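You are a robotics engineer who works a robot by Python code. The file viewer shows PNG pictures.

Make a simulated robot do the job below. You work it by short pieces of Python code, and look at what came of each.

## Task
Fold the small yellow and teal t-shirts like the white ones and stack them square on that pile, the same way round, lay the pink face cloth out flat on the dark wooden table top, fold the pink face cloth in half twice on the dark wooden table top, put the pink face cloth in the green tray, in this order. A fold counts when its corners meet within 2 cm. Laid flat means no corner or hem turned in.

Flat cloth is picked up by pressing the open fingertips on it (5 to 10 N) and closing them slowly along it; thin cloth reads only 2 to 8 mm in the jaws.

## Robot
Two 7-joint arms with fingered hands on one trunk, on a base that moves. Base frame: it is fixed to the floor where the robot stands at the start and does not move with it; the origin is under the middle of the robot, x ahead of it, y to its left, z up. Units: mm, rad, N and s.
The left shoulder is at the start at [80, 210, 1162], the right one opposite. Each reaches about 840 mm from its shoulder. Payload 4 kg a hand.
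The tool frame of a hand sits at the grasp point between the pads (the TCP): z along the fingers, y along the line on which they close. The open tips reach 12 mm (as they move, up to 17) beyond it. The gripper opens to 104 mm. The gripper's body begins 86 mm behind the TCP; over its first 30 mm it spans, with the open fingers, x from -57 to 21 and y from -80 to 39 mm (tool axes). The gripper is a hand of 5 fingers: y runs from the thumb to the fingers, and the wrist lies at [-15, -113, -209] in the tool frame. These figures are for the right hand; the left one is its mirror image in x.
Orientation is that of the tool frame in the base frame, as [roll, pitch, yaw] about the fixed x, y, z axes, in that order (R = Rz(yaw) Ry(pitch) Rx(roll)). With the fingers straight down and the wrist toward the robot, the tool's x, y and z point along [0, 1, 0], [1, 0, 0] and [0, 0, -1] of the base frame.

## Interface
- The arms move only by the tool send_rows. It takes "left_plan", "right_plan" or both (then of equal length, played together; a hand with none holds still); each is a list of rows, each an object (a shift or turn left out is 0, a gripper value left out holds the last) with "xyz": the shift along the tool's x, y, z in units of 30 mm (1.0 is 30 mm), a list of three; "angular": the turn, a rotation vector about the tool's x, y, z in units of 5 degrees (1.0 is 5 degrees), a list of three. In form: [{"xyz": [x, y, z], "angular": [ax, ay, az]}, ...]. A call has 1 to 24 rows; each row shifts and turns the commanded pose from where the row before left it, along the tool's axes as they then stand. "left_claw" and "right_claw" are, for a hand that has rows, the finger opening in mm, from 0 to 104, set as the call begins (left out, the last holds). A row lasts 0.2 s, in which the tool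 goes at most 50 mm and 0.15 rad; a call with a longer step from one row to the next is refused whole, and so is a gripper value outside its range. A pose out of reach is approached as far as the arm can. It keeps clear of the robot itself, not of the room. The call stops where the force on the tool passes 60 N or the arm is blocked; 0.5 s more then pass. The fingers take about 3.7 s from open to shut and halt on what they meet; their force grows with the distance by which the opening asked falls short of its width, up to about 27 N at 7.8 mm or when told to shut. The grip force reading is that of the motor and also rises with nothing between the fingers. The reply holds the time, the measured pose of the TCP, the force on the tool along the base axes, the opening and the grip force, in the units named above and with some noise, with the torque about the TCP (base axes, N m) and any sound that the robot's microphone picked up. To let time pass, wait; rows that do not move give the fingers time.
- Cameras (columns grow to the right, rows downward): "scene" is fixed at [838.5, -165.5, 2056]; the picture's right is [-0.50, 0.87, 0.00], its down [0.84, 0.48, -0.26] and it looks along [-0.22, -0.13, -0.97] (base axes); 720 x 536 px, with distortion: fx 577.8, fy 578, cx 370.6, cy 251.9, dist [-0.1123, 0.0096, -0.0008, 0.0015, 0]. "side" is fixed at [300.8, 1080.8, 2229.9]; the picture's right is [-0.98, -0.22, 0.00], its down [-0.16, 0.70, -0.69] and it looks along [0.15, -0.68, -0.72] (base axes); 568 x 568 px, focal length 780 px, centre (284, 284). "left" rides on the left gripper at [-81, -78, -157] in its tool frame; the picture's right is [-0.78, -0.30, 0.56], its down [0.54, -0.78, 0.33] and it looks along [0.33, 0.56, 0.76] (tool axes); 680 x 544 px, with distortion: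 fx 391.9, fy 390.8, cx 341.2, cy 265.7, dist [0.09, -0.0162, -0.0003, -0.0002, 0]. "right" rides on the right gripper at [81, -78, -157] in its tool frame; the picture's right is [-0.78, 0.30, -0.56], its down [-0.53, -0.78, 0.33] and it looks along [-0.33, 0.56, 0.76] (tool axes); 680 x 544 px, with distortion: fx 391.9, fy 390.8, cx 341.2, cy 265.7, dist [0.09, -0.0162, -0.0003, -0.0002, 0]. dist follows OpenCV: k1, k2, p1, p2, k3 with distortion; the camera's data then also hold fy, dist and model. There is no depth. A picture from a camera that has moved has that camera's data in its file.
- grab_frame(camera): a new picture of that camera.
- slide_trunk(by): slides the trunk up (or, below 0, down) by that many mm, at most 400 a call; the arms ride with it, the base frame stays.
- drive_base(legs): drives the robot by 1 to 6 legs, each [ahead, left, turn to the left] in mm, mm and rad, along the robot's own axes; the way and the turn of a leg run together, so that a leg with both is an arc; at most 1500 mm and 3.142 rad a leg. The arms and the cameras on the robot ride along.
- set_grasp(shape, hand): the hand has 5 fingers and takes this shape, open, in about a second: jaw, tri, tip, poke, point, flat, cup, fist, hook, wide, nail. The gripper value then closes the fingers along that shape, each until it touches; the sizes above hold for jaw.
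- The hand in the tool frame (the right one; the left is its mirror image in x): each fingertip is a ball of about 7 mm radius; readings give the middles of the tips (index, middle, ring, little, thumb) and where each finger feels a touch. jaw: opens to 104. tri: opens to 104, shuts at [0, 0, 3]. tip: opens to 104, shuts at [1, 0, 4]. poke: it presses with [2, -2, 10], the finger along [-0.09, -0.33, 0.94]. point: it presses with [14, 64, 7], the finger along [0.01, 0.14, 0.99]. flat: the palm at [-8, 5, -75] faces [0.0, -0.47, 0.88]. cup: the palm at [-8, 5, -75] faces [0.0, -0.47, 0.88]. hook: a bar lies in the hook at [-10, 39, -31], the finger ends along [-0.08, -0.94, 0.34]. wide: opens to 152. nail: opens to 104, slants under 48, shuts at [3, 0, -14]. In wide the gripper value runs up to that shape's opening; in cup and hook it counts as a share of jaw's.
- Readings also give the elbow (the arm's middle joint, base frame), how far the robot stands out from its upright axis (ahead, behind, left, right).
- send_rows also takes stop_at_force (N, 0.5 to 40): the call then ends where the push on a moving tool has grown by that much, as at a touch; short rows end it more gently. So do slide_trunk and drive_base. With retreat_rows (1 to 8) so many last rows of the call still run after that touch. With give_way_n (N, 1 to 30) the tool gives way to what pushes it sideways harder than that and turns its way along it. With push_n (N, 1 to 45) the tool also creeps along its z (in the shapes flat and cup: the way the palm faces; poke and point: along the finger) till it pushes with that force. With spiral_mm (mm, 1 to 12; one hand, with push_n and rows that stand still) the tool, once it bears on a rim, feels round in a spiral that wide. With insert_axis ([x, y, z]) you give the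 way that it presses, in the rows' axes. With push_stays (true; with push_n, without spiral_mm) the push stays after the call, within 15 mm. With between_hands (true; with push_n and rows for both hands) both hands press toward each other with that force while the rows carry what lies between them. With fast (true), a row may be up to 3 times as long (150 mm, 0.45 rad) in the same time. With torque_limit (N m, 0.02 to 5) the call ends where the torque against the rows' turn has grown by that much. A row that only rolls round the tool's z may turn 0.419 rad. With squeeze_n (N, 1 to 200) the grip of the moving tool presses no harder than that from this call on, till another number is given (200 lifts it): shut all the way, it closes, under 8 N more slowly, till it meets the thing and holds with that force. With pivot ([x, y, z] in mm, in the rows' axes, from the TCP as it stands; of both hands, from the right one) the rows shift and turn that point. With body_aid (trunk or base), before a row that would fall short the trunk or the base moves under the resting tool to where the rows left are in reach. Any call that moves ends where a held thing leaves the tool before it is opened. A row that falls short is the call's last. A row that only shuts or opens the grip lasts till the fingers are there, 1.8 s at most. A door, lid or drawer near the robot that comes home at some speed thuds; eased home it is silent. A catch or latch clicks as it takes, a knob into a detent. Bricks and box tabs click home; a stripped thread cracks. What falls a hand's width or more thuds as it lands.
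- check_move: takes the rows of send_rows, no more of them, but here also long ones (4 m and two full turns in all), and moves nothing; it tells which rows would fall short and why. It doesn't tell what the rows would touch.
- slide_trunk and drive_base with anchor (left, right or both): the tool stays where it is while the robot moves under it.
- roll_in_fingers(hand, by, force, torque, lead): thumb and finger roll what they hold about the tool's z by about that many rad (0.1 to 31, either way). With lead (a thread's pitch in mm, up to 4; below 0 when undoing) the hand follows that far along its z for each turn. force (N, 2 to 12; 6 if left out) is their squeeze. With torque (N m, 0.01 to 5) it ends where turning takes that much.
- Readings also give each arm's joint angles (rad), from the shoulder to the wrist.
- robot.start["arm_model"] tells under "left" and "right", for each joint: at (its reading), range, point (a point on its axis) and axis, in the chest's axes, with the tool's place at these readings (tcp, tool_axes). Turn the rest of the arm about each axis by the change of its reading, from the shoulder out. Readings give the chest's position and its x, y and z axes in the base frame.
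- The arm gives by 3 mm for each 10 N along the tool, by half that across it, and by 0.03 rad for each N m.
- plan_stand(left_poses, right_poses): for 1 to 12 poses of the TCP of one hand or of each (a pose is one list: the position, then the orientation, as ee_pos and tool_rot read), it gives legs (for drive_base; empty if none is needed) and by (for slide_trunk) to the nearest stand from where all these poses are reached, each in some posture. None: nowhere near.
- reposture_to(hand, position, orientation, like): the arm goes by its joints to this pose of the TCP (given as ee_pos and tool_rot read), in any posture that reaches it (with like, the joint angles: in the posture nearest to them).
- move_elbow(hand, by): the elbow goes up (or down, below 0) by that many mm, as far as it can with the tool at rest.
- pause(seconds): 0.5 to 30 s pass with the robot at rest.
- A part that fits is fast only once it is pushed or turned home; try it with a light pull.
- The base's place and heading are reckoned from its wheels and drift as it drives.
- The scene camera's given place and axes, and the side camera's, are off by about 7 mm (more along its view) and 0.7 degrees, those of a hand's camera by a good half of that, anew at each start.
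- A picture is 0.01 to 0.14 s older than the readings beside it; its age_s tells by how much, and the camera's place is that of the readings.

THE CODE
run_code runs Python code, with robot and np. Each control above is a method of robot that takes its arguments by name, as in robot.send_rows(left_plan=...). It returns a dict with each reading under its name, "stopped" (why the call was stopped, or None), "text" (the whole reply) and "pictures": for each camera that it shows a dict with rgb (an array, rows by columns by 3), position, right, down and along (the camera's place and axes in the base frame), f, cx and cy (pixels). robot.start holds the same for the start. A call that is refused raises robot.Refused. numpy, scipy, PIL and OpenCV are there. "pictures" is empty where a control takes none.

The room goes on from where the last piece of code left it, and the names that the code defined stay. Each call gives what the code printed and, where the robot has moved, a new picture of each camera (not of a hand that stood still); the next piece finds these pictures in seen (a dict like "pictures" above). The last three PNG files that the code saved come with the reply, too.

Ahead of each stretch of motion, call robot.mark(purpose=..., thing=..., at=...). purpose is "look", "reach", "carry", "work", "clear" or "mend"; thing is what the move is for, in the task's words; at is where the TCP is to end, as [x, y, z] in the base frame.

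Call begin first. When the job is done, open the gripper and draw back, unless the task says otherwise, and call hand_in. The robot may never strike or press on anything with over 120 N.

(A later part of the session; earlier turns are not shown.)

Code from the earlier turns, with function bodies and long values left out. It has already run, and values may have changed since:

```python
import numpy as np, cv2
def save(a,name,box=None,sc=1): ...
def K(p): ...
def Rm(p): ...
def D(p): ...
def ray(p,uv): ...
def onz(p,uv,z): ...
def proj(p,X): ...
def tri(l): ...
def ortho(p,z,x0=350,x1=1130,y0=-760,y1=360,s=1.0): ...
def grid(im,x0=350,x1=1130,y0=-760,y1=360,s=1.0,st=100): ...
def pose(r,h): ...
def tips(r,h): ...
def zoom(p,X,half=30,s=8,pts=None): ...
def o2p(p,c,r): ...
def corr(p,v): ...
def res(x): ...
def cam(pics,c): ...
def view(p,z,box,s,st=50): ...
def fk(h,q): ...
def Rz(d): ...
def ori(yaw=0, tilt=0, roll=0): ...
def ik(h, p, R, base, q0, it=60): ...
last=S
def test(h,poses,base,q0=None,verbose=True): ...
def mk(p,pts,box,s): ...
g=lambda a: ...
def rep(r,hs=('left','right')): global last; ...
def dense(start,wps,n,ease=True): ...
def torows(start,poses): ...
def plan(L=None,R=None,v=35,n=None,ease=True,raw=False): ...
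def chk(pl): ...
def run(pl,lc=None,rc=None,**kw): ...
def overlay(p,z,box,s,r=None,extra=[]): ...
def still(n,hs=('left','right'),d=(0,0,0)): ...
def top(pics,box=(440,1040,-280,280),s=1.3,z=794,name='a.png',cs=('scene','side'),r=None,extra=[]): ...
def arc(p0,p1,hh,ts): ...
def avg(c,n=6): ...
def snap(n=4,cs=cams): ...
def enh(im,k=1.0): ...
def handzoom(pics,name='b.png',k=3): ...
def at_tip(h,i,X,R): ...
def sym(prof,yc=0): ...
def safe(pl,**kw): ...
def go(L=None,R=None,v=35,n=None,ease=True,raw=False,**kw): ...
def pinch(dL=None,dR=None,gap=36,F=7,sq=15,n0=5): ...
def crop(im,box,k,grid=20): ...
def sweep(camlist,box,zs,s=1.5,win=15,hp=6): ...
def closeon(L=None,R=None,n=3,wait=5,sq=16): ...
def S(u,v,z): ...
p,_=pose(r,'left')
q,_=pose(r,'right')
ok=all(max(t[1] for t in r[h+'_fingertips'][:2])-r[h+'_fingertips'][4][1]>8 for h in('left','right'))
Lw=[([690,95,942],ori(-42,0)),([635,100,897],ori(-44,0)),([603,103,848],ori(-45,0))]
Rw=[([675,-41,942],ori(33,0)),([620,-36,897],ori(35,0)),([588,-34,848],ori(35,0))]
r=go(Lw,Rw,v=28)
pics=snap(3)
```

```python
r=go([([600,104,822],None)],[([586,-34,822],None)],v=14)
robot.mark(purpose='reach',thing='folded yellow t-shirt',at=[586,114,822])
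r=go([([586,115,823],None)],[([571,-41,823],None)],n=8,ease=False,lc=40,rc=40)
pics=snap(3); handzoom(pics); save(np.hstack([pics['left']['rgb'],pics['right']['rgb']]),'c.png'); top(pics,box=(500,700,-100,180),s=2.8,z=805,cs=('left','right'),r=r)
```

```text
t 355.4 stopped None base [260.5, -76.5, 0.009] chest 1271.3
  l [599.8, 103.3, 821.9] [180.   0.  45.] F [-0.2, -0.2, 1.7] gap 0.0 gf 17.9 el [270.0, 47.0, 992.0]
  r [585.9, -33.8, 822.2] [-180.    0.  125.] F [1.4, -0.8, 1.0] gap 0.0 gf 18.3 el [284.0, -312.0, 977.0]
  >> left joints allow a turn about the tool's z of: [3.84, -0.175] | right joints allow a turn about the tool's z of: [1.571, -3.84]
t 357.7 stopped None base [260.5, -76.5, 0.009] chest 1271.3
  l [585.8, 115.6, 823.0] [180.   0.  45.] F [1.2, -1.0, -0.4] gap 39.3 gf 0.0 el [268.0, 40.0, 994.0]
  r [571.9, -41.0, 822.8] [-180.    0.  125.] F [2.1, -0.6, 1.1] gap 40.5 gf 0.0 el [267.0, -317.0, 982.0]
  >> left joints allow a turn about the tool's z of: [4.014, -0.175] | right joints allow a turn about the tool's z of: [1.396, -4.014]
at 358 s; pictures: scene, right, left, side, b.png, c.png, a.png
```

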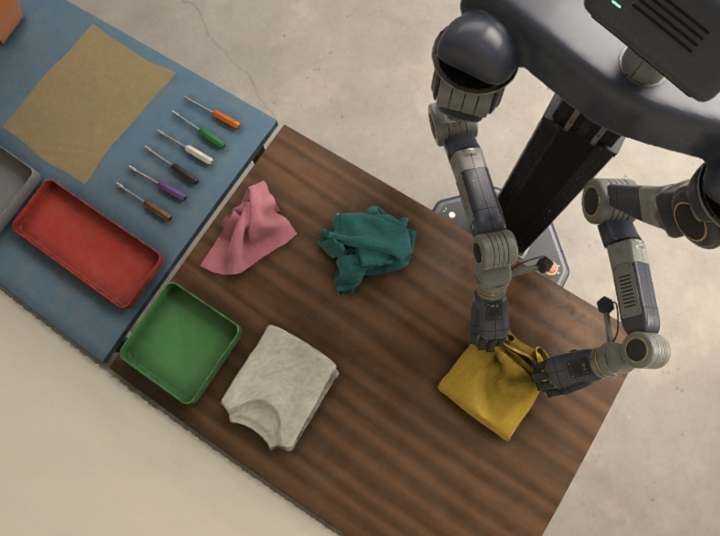

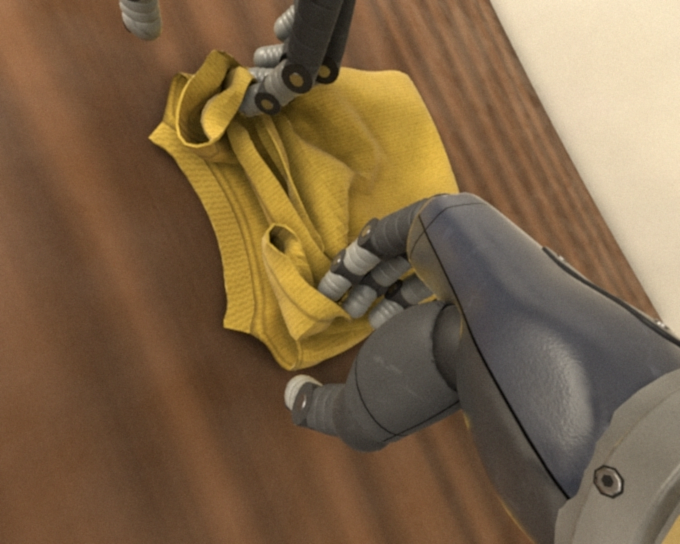

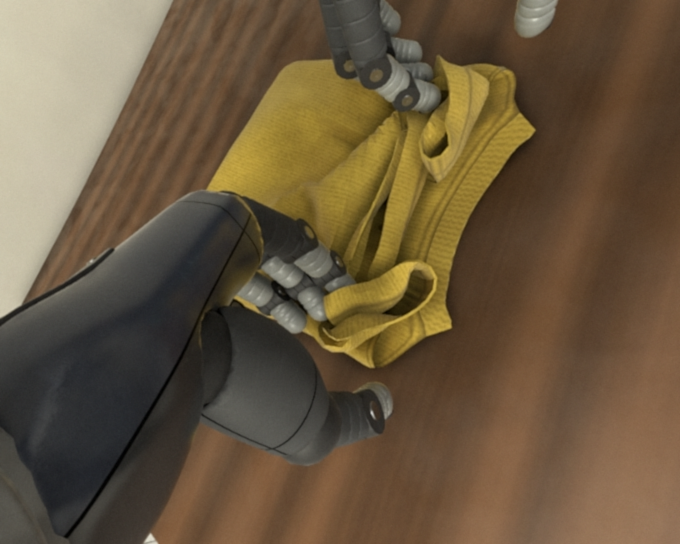

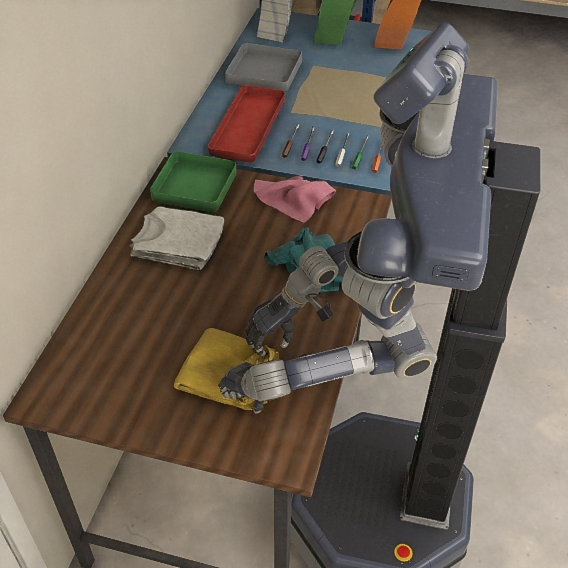

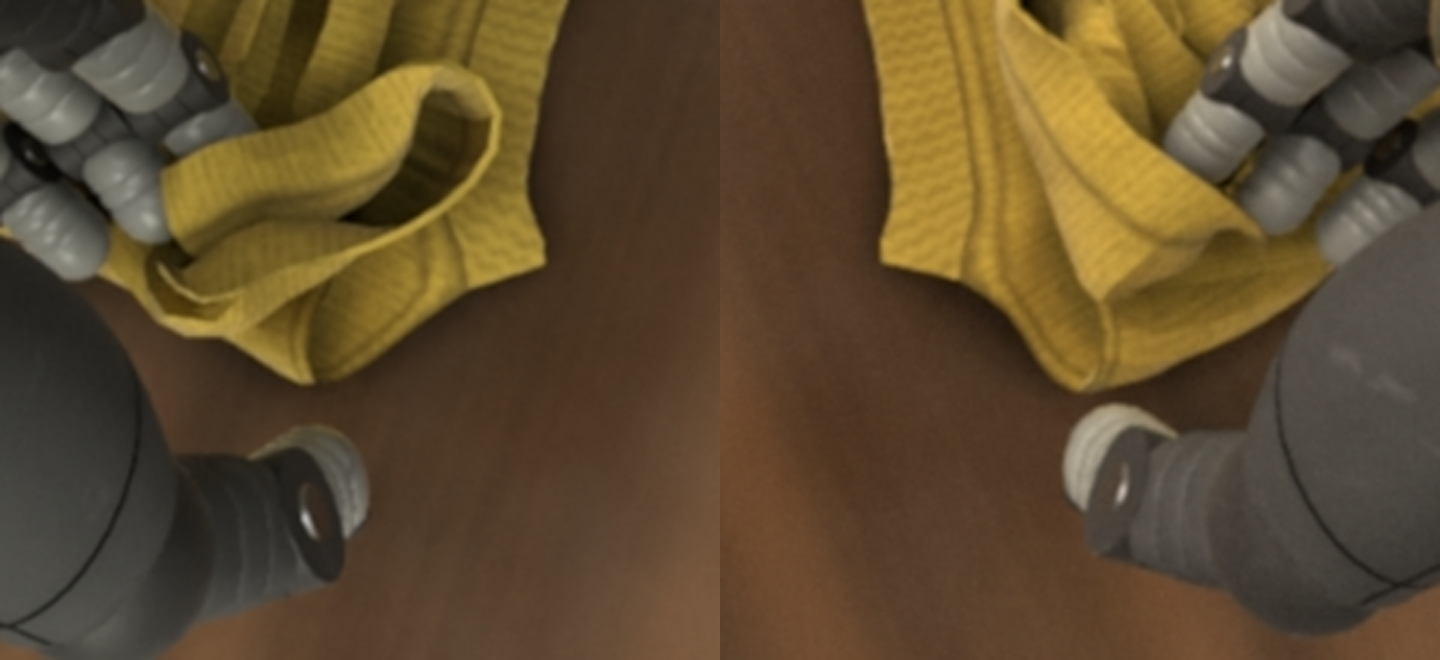

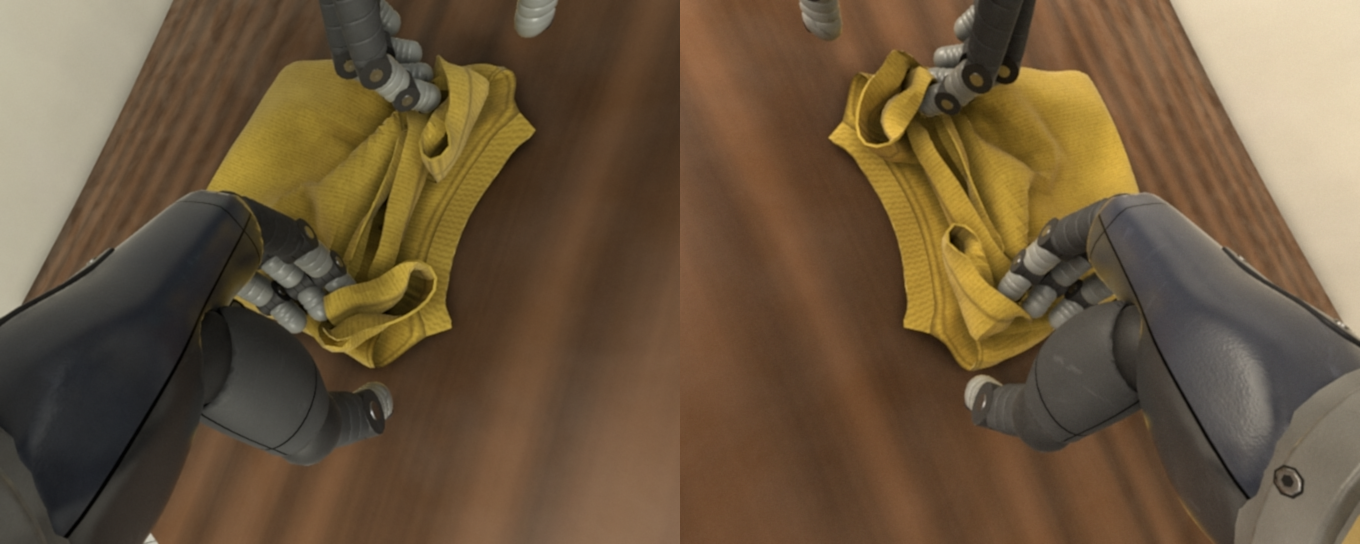

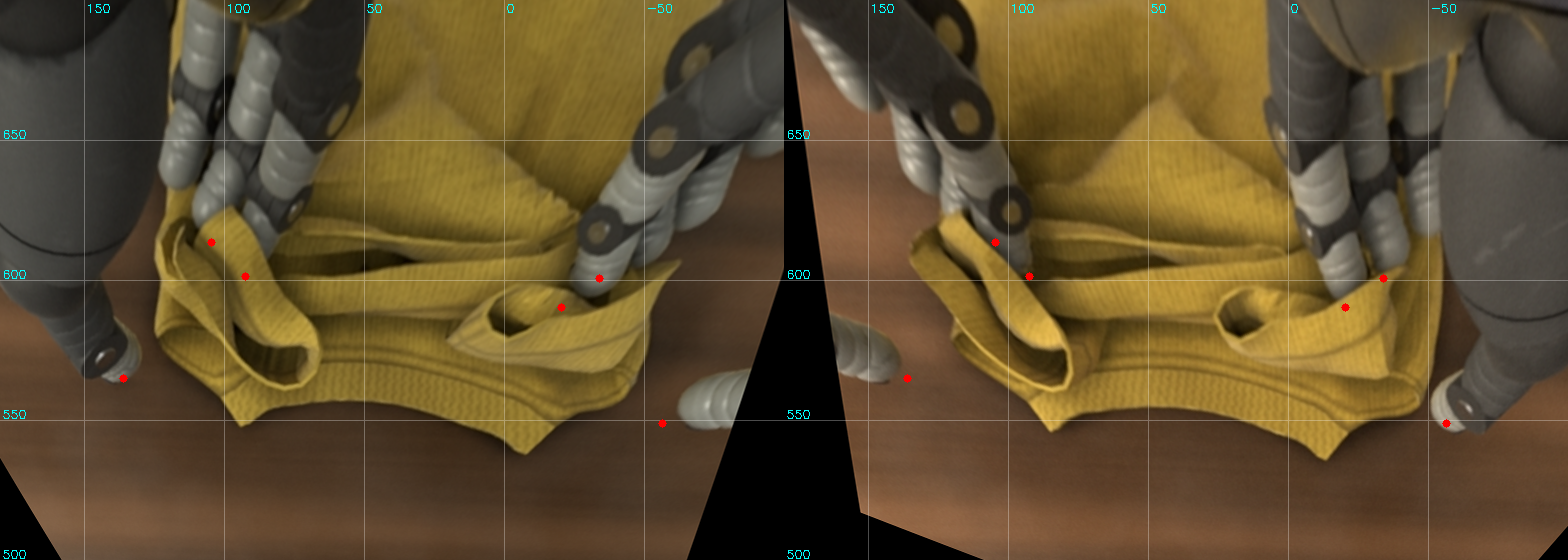

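```python
r=go([([588,113,810],ori(-45,5))],[([573,-39,810],ori(36,5))],v=8)
r=pinch(15,15,gap=40,F=7,sq=22,n0=4)
pics=snap(3); handzoom(pics)
p,_=pose(r,'left'); q,_=pose(r,'right')
robot.mark(purpose='carry',thing='folded yellow t-shirt',at=[985,-293,850])
r=go([(p+[2,1,22],None),(p+[10,1,52],None)],[(q+[2,-1,22],None),(q+[10,-1,52],None)],v=20)
print(r['left_fingertips'],r['right_fingertips'])
pics=snap(3); save(np.hstack([pics['left']['rgb'],pics['right']['rgb']]),'c.png')
```

```text
t 359.4 stopped None base [260.5, -76.5, 0.009] chest 1271.3
  l [588.5, 113.4, 810.4] [175.  -0.  45.] F [-1.3, -0.5, 2.1] gap 39.0 gf 0.0 el [268.0, 33.0, 997.0]
  r [572.7, -38.4, 810.3] [175.  -0. 126.] F [2.0, -0.1, 2.0] gap 38.4 gf 0.0 el [245.0, -322.0, 989.0]
  >> left joints allow a turn about the tool's z of: [4.189, -0.175] | right joints allow a turn about the tool's z of: [1.571, -4.189]
t 360.8 stopped None base [260.5, -76.5, 0.009] chest 1271.4
  l [588.4, 112.9, 807.6] [175.  -0.  45.] F [-0.7, 1.0, 3.7] gap 39.9 gf 0.1 el [268.0, 32.0, 997.0]
  r [572.9, -38.4, 807.7] [175.   0. 126.] F [-0.2, 0.2, 4.0] gap 39.9 gf 0.1 el [245.0, -322.0, 989.0]
  >> left_mean force: [-0.72, 0.03, 3.15] | right_mean force: [0.26, -0.31, 3.79] | left joints allow a turn about the tool's z of: [4.189, -0.175] | right joints allow a turn about the tool's z of: [1.745, -4.189]
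t 363.4 stopped None base [260.4, -76.5, 0.009] chest 1271.3
  l [598.2, 102.2, 808.1] [175.  -0.  45.] F [-1.6, -0.2, 5.6] gap 0.0 gf 22.4 el [267.0, 37.0, 996.0]
  r [584.4, -29.2, 807.5] [175.  -0. 126.] F [-2.0, 2.0, 5.2] gap 0.0 gf 21.5 el [261.0, -318.0, 983.0]
  >> left_mean force: [-1.94, 0.47, 6.33] | right_mean force: [0.55, -0.46, 7.02] | left joints allow a turn about the tool's z of: [4.189, -0.175] | right joints allow a turn about the tool's z of: [1.745, -4.014]
left tips y [4.4, 5.8, 0.1, 2.3, -9.5]
right tips y [7.2, 2.2, -0.2, 2.2, 1.5]
t 366.4 stopped None base [260.5, -76.5, 0.009] chest 1271.3
  l [609.2, 103.0, 856.9] [175.  -0.  45.] F [-0.1, 0.0, -1.3] gap 0.0 gf 21.7 el [275.0, 55.0, 988.1]
  r [594.9, -30.8, 857.2] [175.   0. 126.] F [1.8, 0.5, -0.4] gap 0.0 gf 21.7 el [279.0, -313.0, 979.0]
  >> left joints allow a turn about the tool's z of: [4.189, -0.349] | right joints allow a turn about the tool's z of: [1.396, -4.014]
[[-6.0, 4.8, 4.5], [11.3, 6.9, 2.6], [28.0, 0.1, 0.4], [43.0, 2.3, -11.5], [0.9, -7.5, 2.8]] [[4.1, 14.8, 5.9], [-11.1, 3.0, 4.0], [-28.2, -0.2, 1.6], [-42.4, 2.2, -12.2], [-0.1, 3.1, 0.2]]
at 368 s; pictures: scene, right, left, side, b.png, c.png
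```

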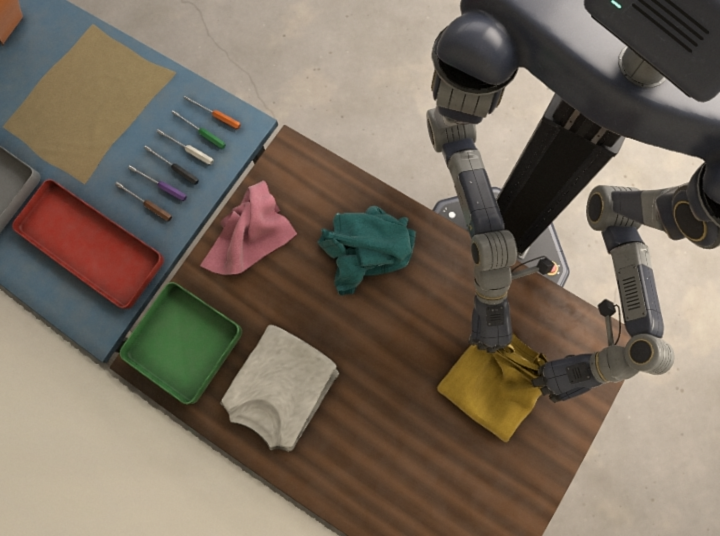

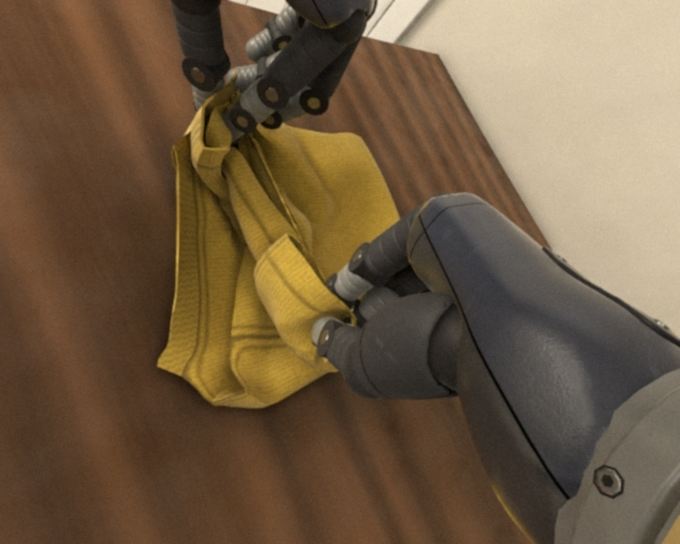

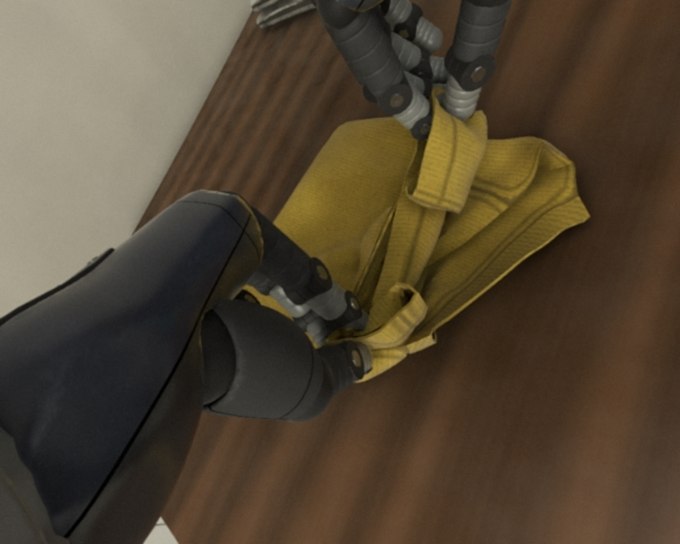

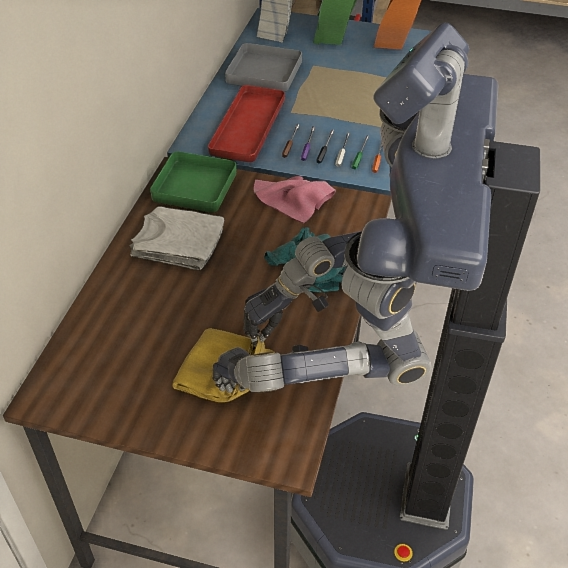

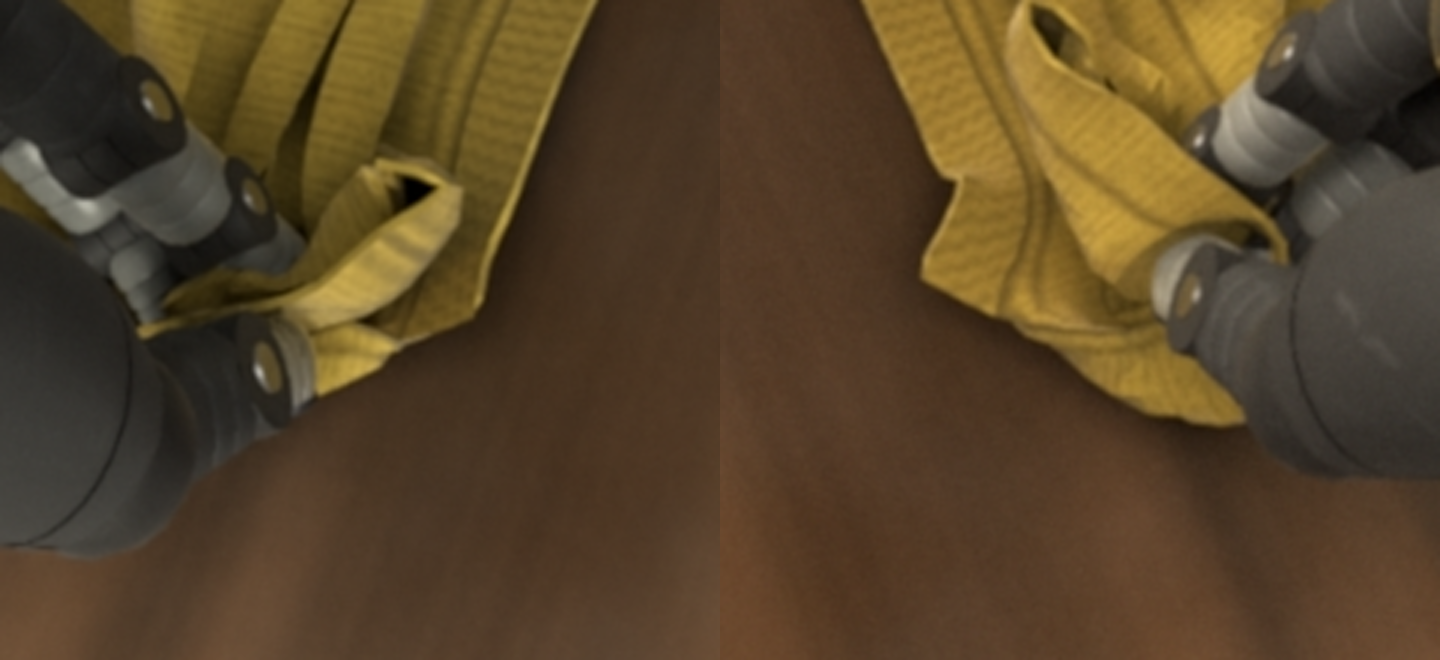

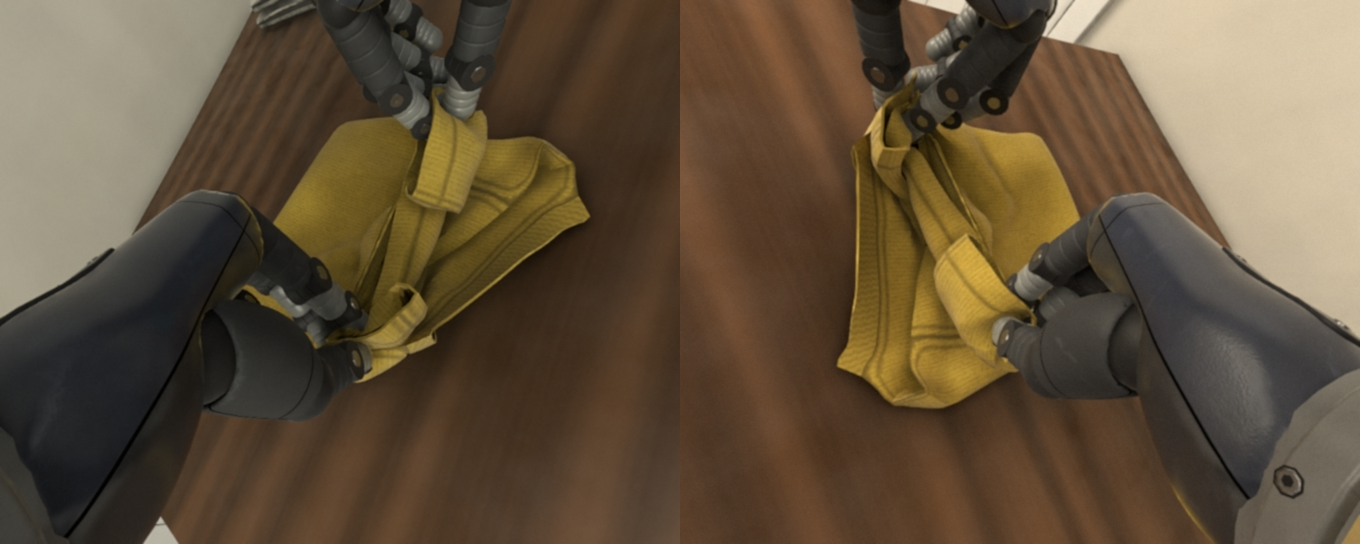

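```python
pics=snap(5)
top(pics,box=(500,680,-110,160),s=3,z=798,cs=('left','right'),r=last)
save(np.hstack([crop(pics['left']['rgb'],(400,70,610,260),4),crop(pics['right']['rgb'],(145,235,355,425),4)]),'b.png')
```

```text
at 371 s; pictures: a.png, b.png
```

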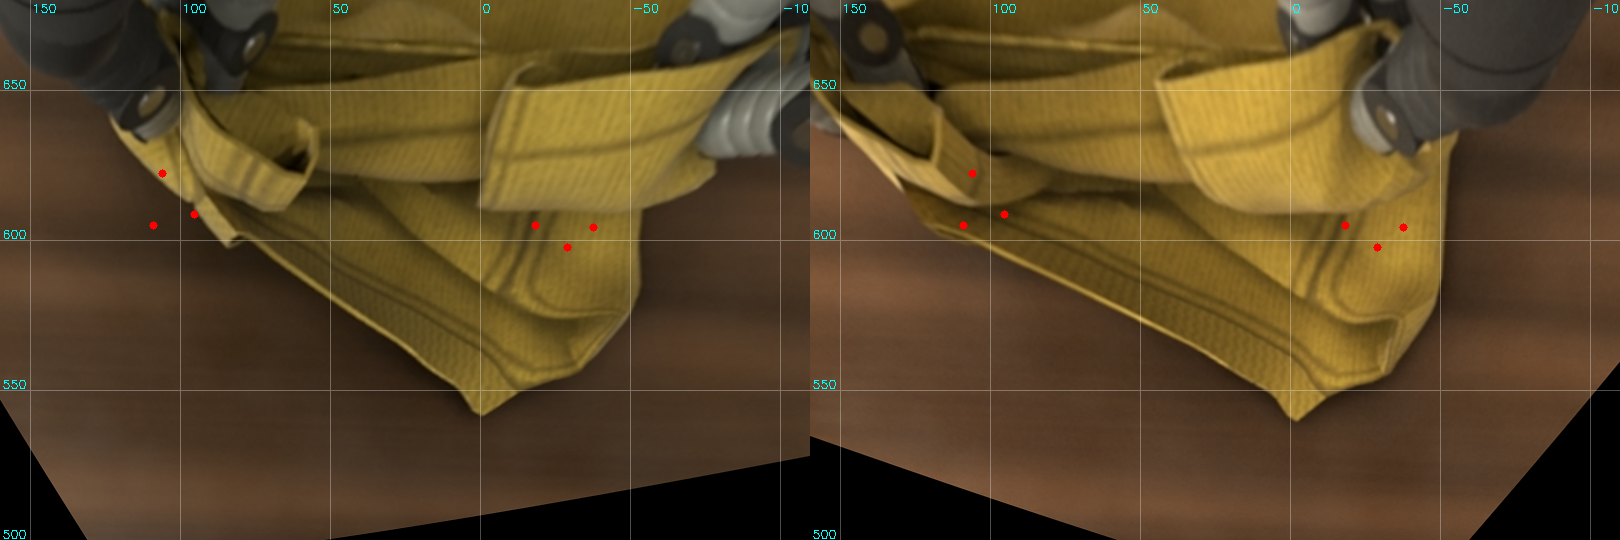

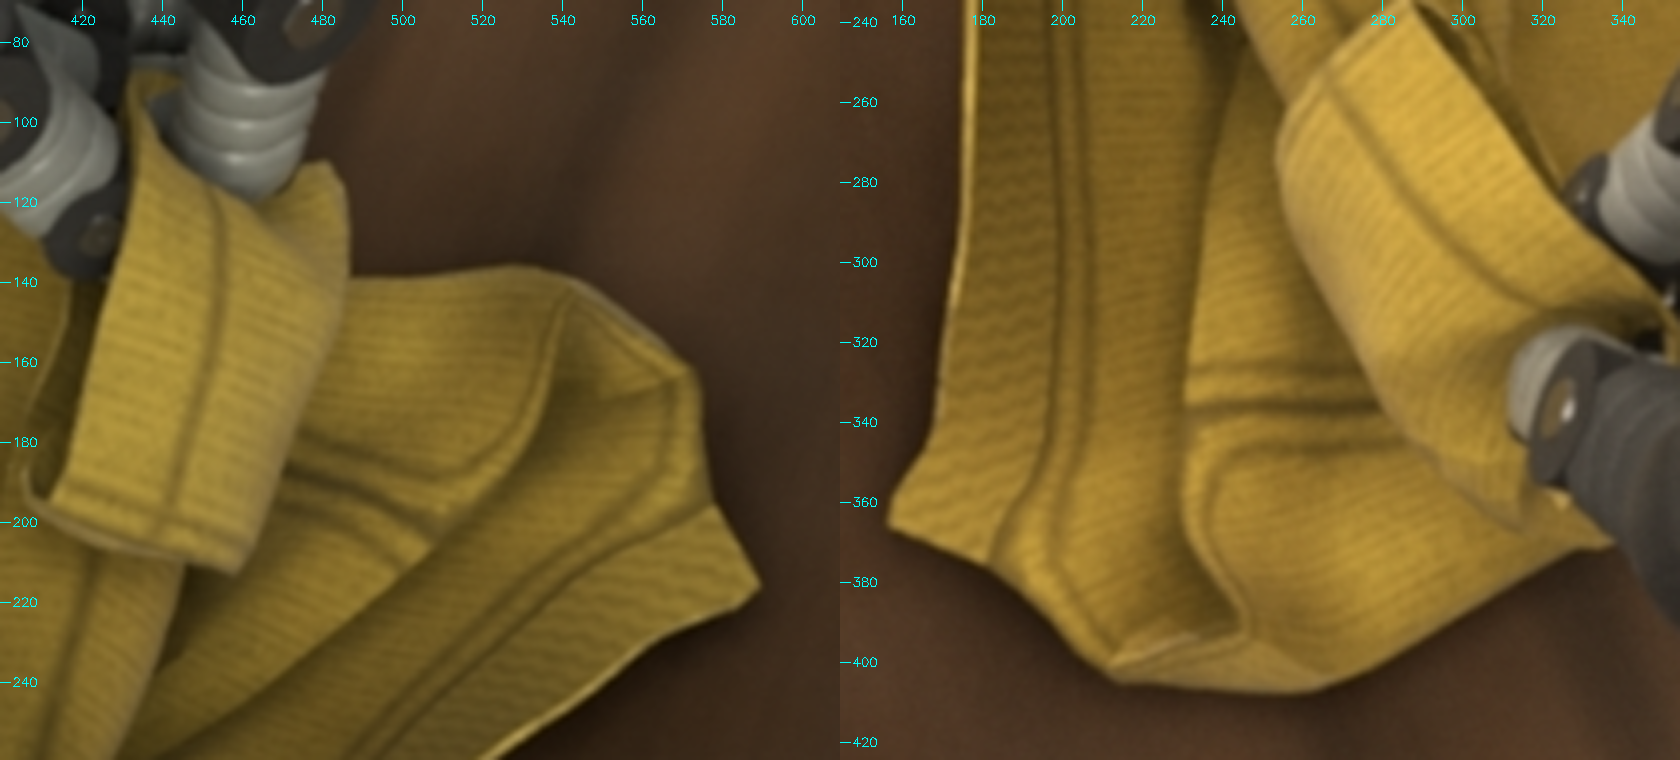

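```python
cl,cr=[cam(pics,c) for c in('left','right')]
for k,(a,b) in {'tip':((589,216),(157,365)),'base':((578,196),(182,376)),'foot':((573,162),(213,404)),'top':((542,139),(247,392)),'hemflap':((411,197),(286,235))}.items(): print(k,tri([(cl,a),(cr,b)]))
```

```text
tip (array([541.5,  -1.6, 795.7]), [0.8, 0.8])
base (array([548.8, -12.3, 797.4]), [0.5, 0.5])
foot (array([555.8, -32.5, 798.8]), [0.5, 0.5])
top (array([567.3, -35.4, 816.5]), [1.4, 1.4])
hemflap (array([603.4,  25.4, 858.3]), [1.2, 1.2])
at 371 s; pictures: none, as the robot has not moved
```

```python
robot.mark(purpose='mend',thing='yellow t-shirt right corners',at=[577,-32,812])
r=go([([599,103,826],None)],[([590,-28,835],ori(46,12))],v=14)
r=go(None,[([578,-33,835],ori(48,14))],n=7,ease=False,rc=38)
r=go(None,[([577,-33,813],ori(48,14))],v=10)
pics=snap(3); handzoom(pics); top(pics,box=(500,680,-110,160),s=3,z=799,cs=('left','right'),r=r)
print(tips(r,'right').round(0))
```

```text
t 372.6 stopped None base [260.5, -76.5, 0.009] chest 1271.3
  l [598.2, 103.6, 825.9] [175.  -0.  45.] F [0.9, -0.3, 0.1] gap 0.0 gf 21.7 el [266.0, 41.0, 995.0]
  r [589.7, -27.9, 834.3] [168.   0. 136.] F [-0.8, 0.5, 0.3] gap 0.0 gf 22.0 el [248.0, -322.0, 988.0]
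  >> left joints allow a turn about the tool's z of: [4.189, -0.175] | right joints allow a turn about the tool's z of: [1.047, -4.538]
t 374.4 stopped None base [260.5, -76.5, 0.009] chest 1271.3
  r [578.2, -32.8, 835.6] [166.   0. 138.] F [-0.7, 1.3, -2.0] gap 39.6 gf 0.1 el [231.0, -329.0, 995.0]
  >> right joints allow a turn about the tool's z of: [0.873, -4.887]
t 375.3 stopped None base [260.5, -76.5, 0.009] chest 1271.3
  r [577.7, -33.1, 813.3] [166.  -0. 138.] F [-0.2, 1.9, 0.5] gap 39.6 gf 0.0 el [230.0, -330.0, 996.0]
  >> right joints allow a turn about the tool's z of: [0.698, -4.887]
[[592. -10. 815.]
 [603. -21. 816.]
 [615. -33. 820.]
 [626. -44. 831.]
 [561. -52. 803.]]
at 375 s; pictures: scene, right, left, side, b.png, a.png
```

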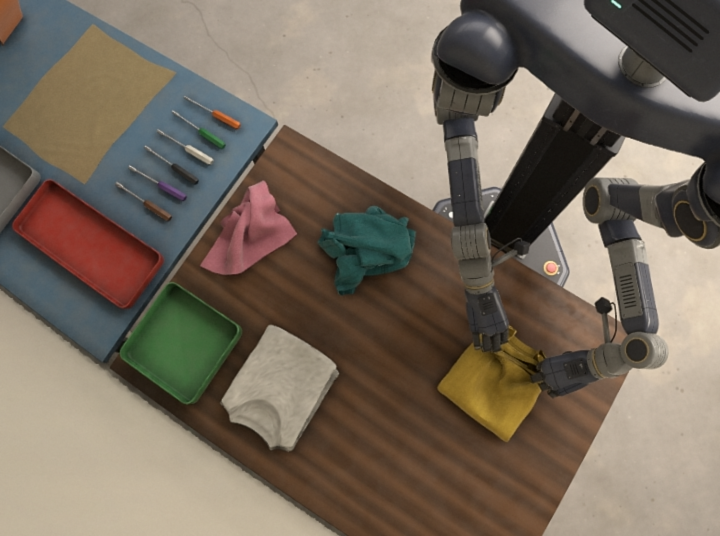

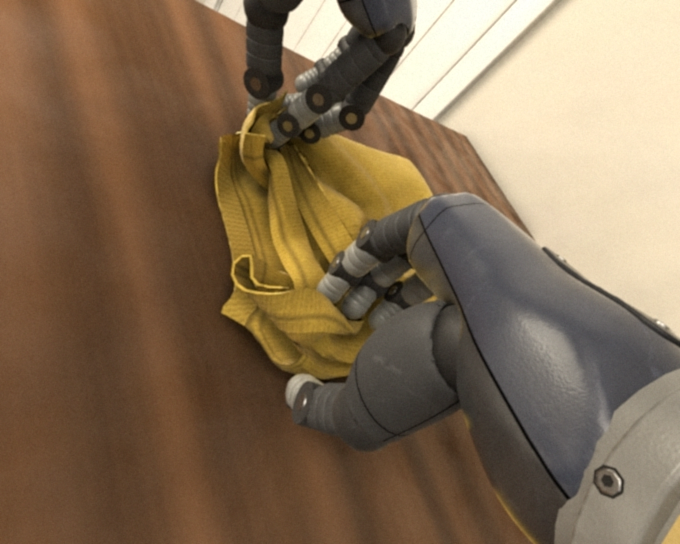

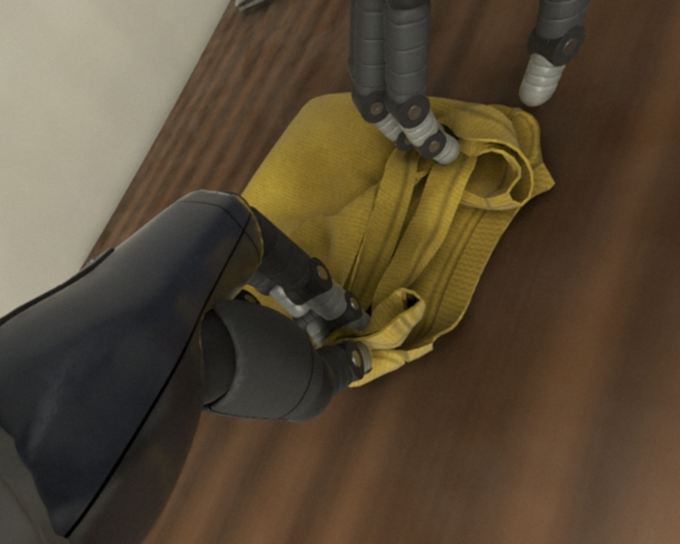

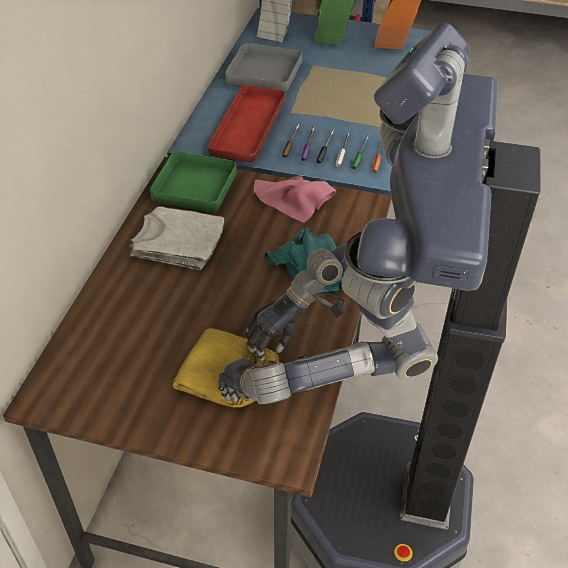

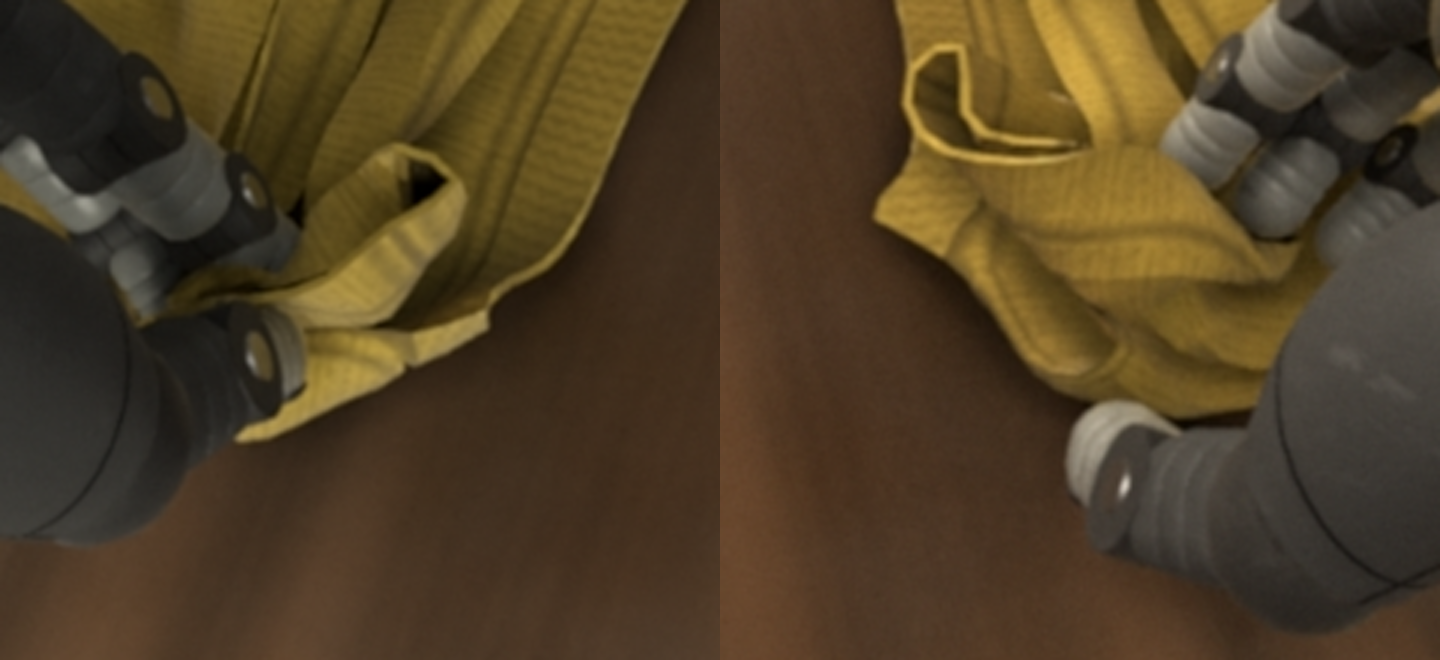

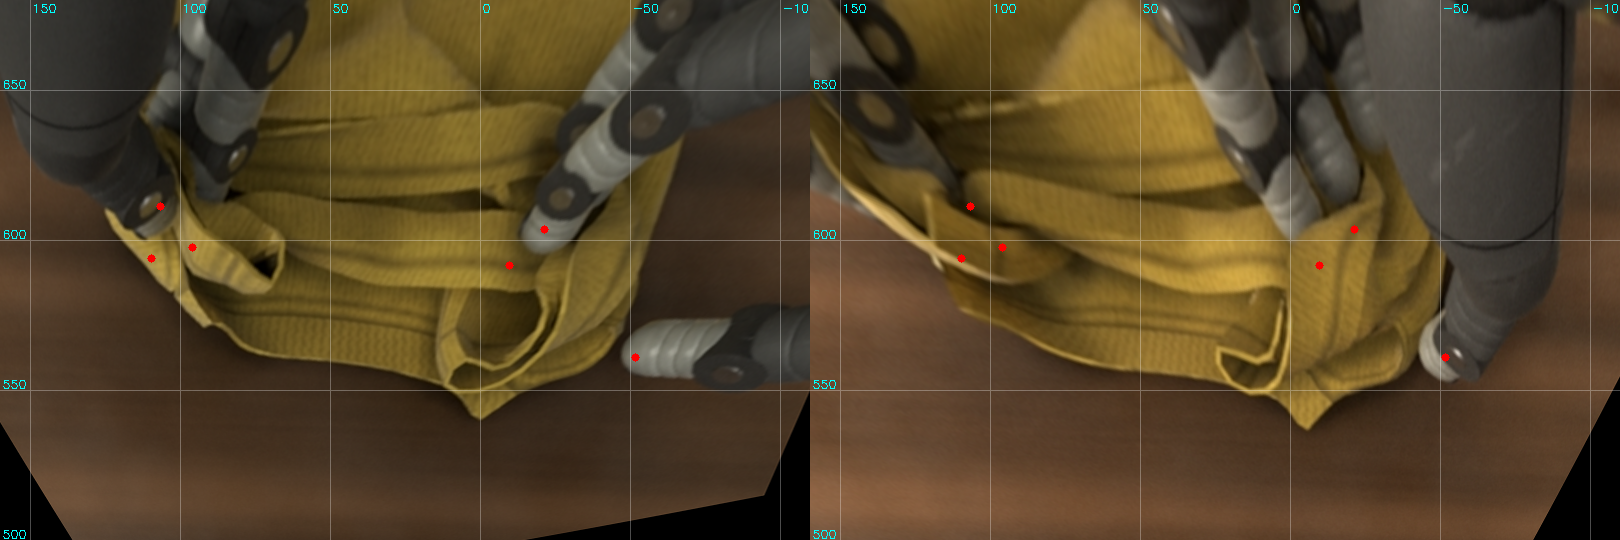

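```python
r=pinch(None,12,gap=39,F=7,sq=22,n0=4)
pics=snap(3); handzoom(pics)
p,_=pose(r,'left'); q,_=pose(r,'right')
robot.mark(purpose='carry',thing='folded yellow t-shirt',at=[985,-293,850])
r=go([([601,104,840],None),([608,104,862],None)],[(q+[2,-3,26],None),([594,-30,862],ori(42,10))],v=20)
print(r['left_fingertips'],r['right_fingertips'])
pics=snap(3); save(np.hstack([pics['left']['rgb'],pics['right']['rgb']]),'c.png')
```

```text
t 376.3 stopped None base [260.5, -76.6, 0.009] chest 1271.5
  r [577.7, -32.0, 808.3] [166.  -0. 138.] F [-0.8, -1.7, 8.8] gap 39.6 gf 0.1 el [232.0, -330.0, 995.0]
  >> left_mean force: [0.92, 0.17, -0.33] | right_mean force: [0.05, 0.08, 3.44] | right_touch: [-, -, -, -, [3.5, -30.8, 12.5]] | right joints allow a turn about the tool's z of: [0.698, -4.887]
t 378.8 stopped None base [260.5, -76.5, 0.009] chest 1271.3
  r [588.2, -21.7, 807.2] [165.   0. 138.] F [0.3, -0.6, 6.7] gap 0.0 gf 22.5 el [244.0, -326.0, 990.0]
  >> left_mean force: [0.42, -0.89, -0.28] | right_mean force: [-0.24, -0.54, 6.41] | right joints allow a turn about the tool's z of: [0.698, -4.712]
right tips y [5.1, 6.5, 0.6, 2.3, -11.7]
t 380.4 stopped None base [260.5, -76.5, 0.009] chest 1271.3
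  l [608.9, 103.7, 861.6] [175.  -0.  45.] F [0.0, -0.2, -1.8] gap 0.0 gf 22.4 el [275.0, 58.0, 987.0]
  r [592.8, -29.9, 858.2] [171.  -0. 132.] F [0.4, 1.4, -0.6] gap 0.0 gf 22.2 el [260.0, -318.0, 984.0]
  >> left joints allow a turn about the tool's z of: [4.189, -0.349] | right joints allow a turn about the tool's z of: [1.571, -4.189]
[[-6.1, 5.6, 4.9], [11.3, 6.9, 2.6], [28.0, 0.1, 0.4], [43.0, 2.3, -11.5], [0.9, -7.5, 2.8]] [[6.3, 5.4, 4.9], [-10.5, 6.3, 4.5], [-28.0, 0.6, 0.6], [-43.0, 2.3, -12.5], [-0.8, -12.4, 3.0]]
at 380 s; pictures: scene, right, left, side, b.png, c.png
```

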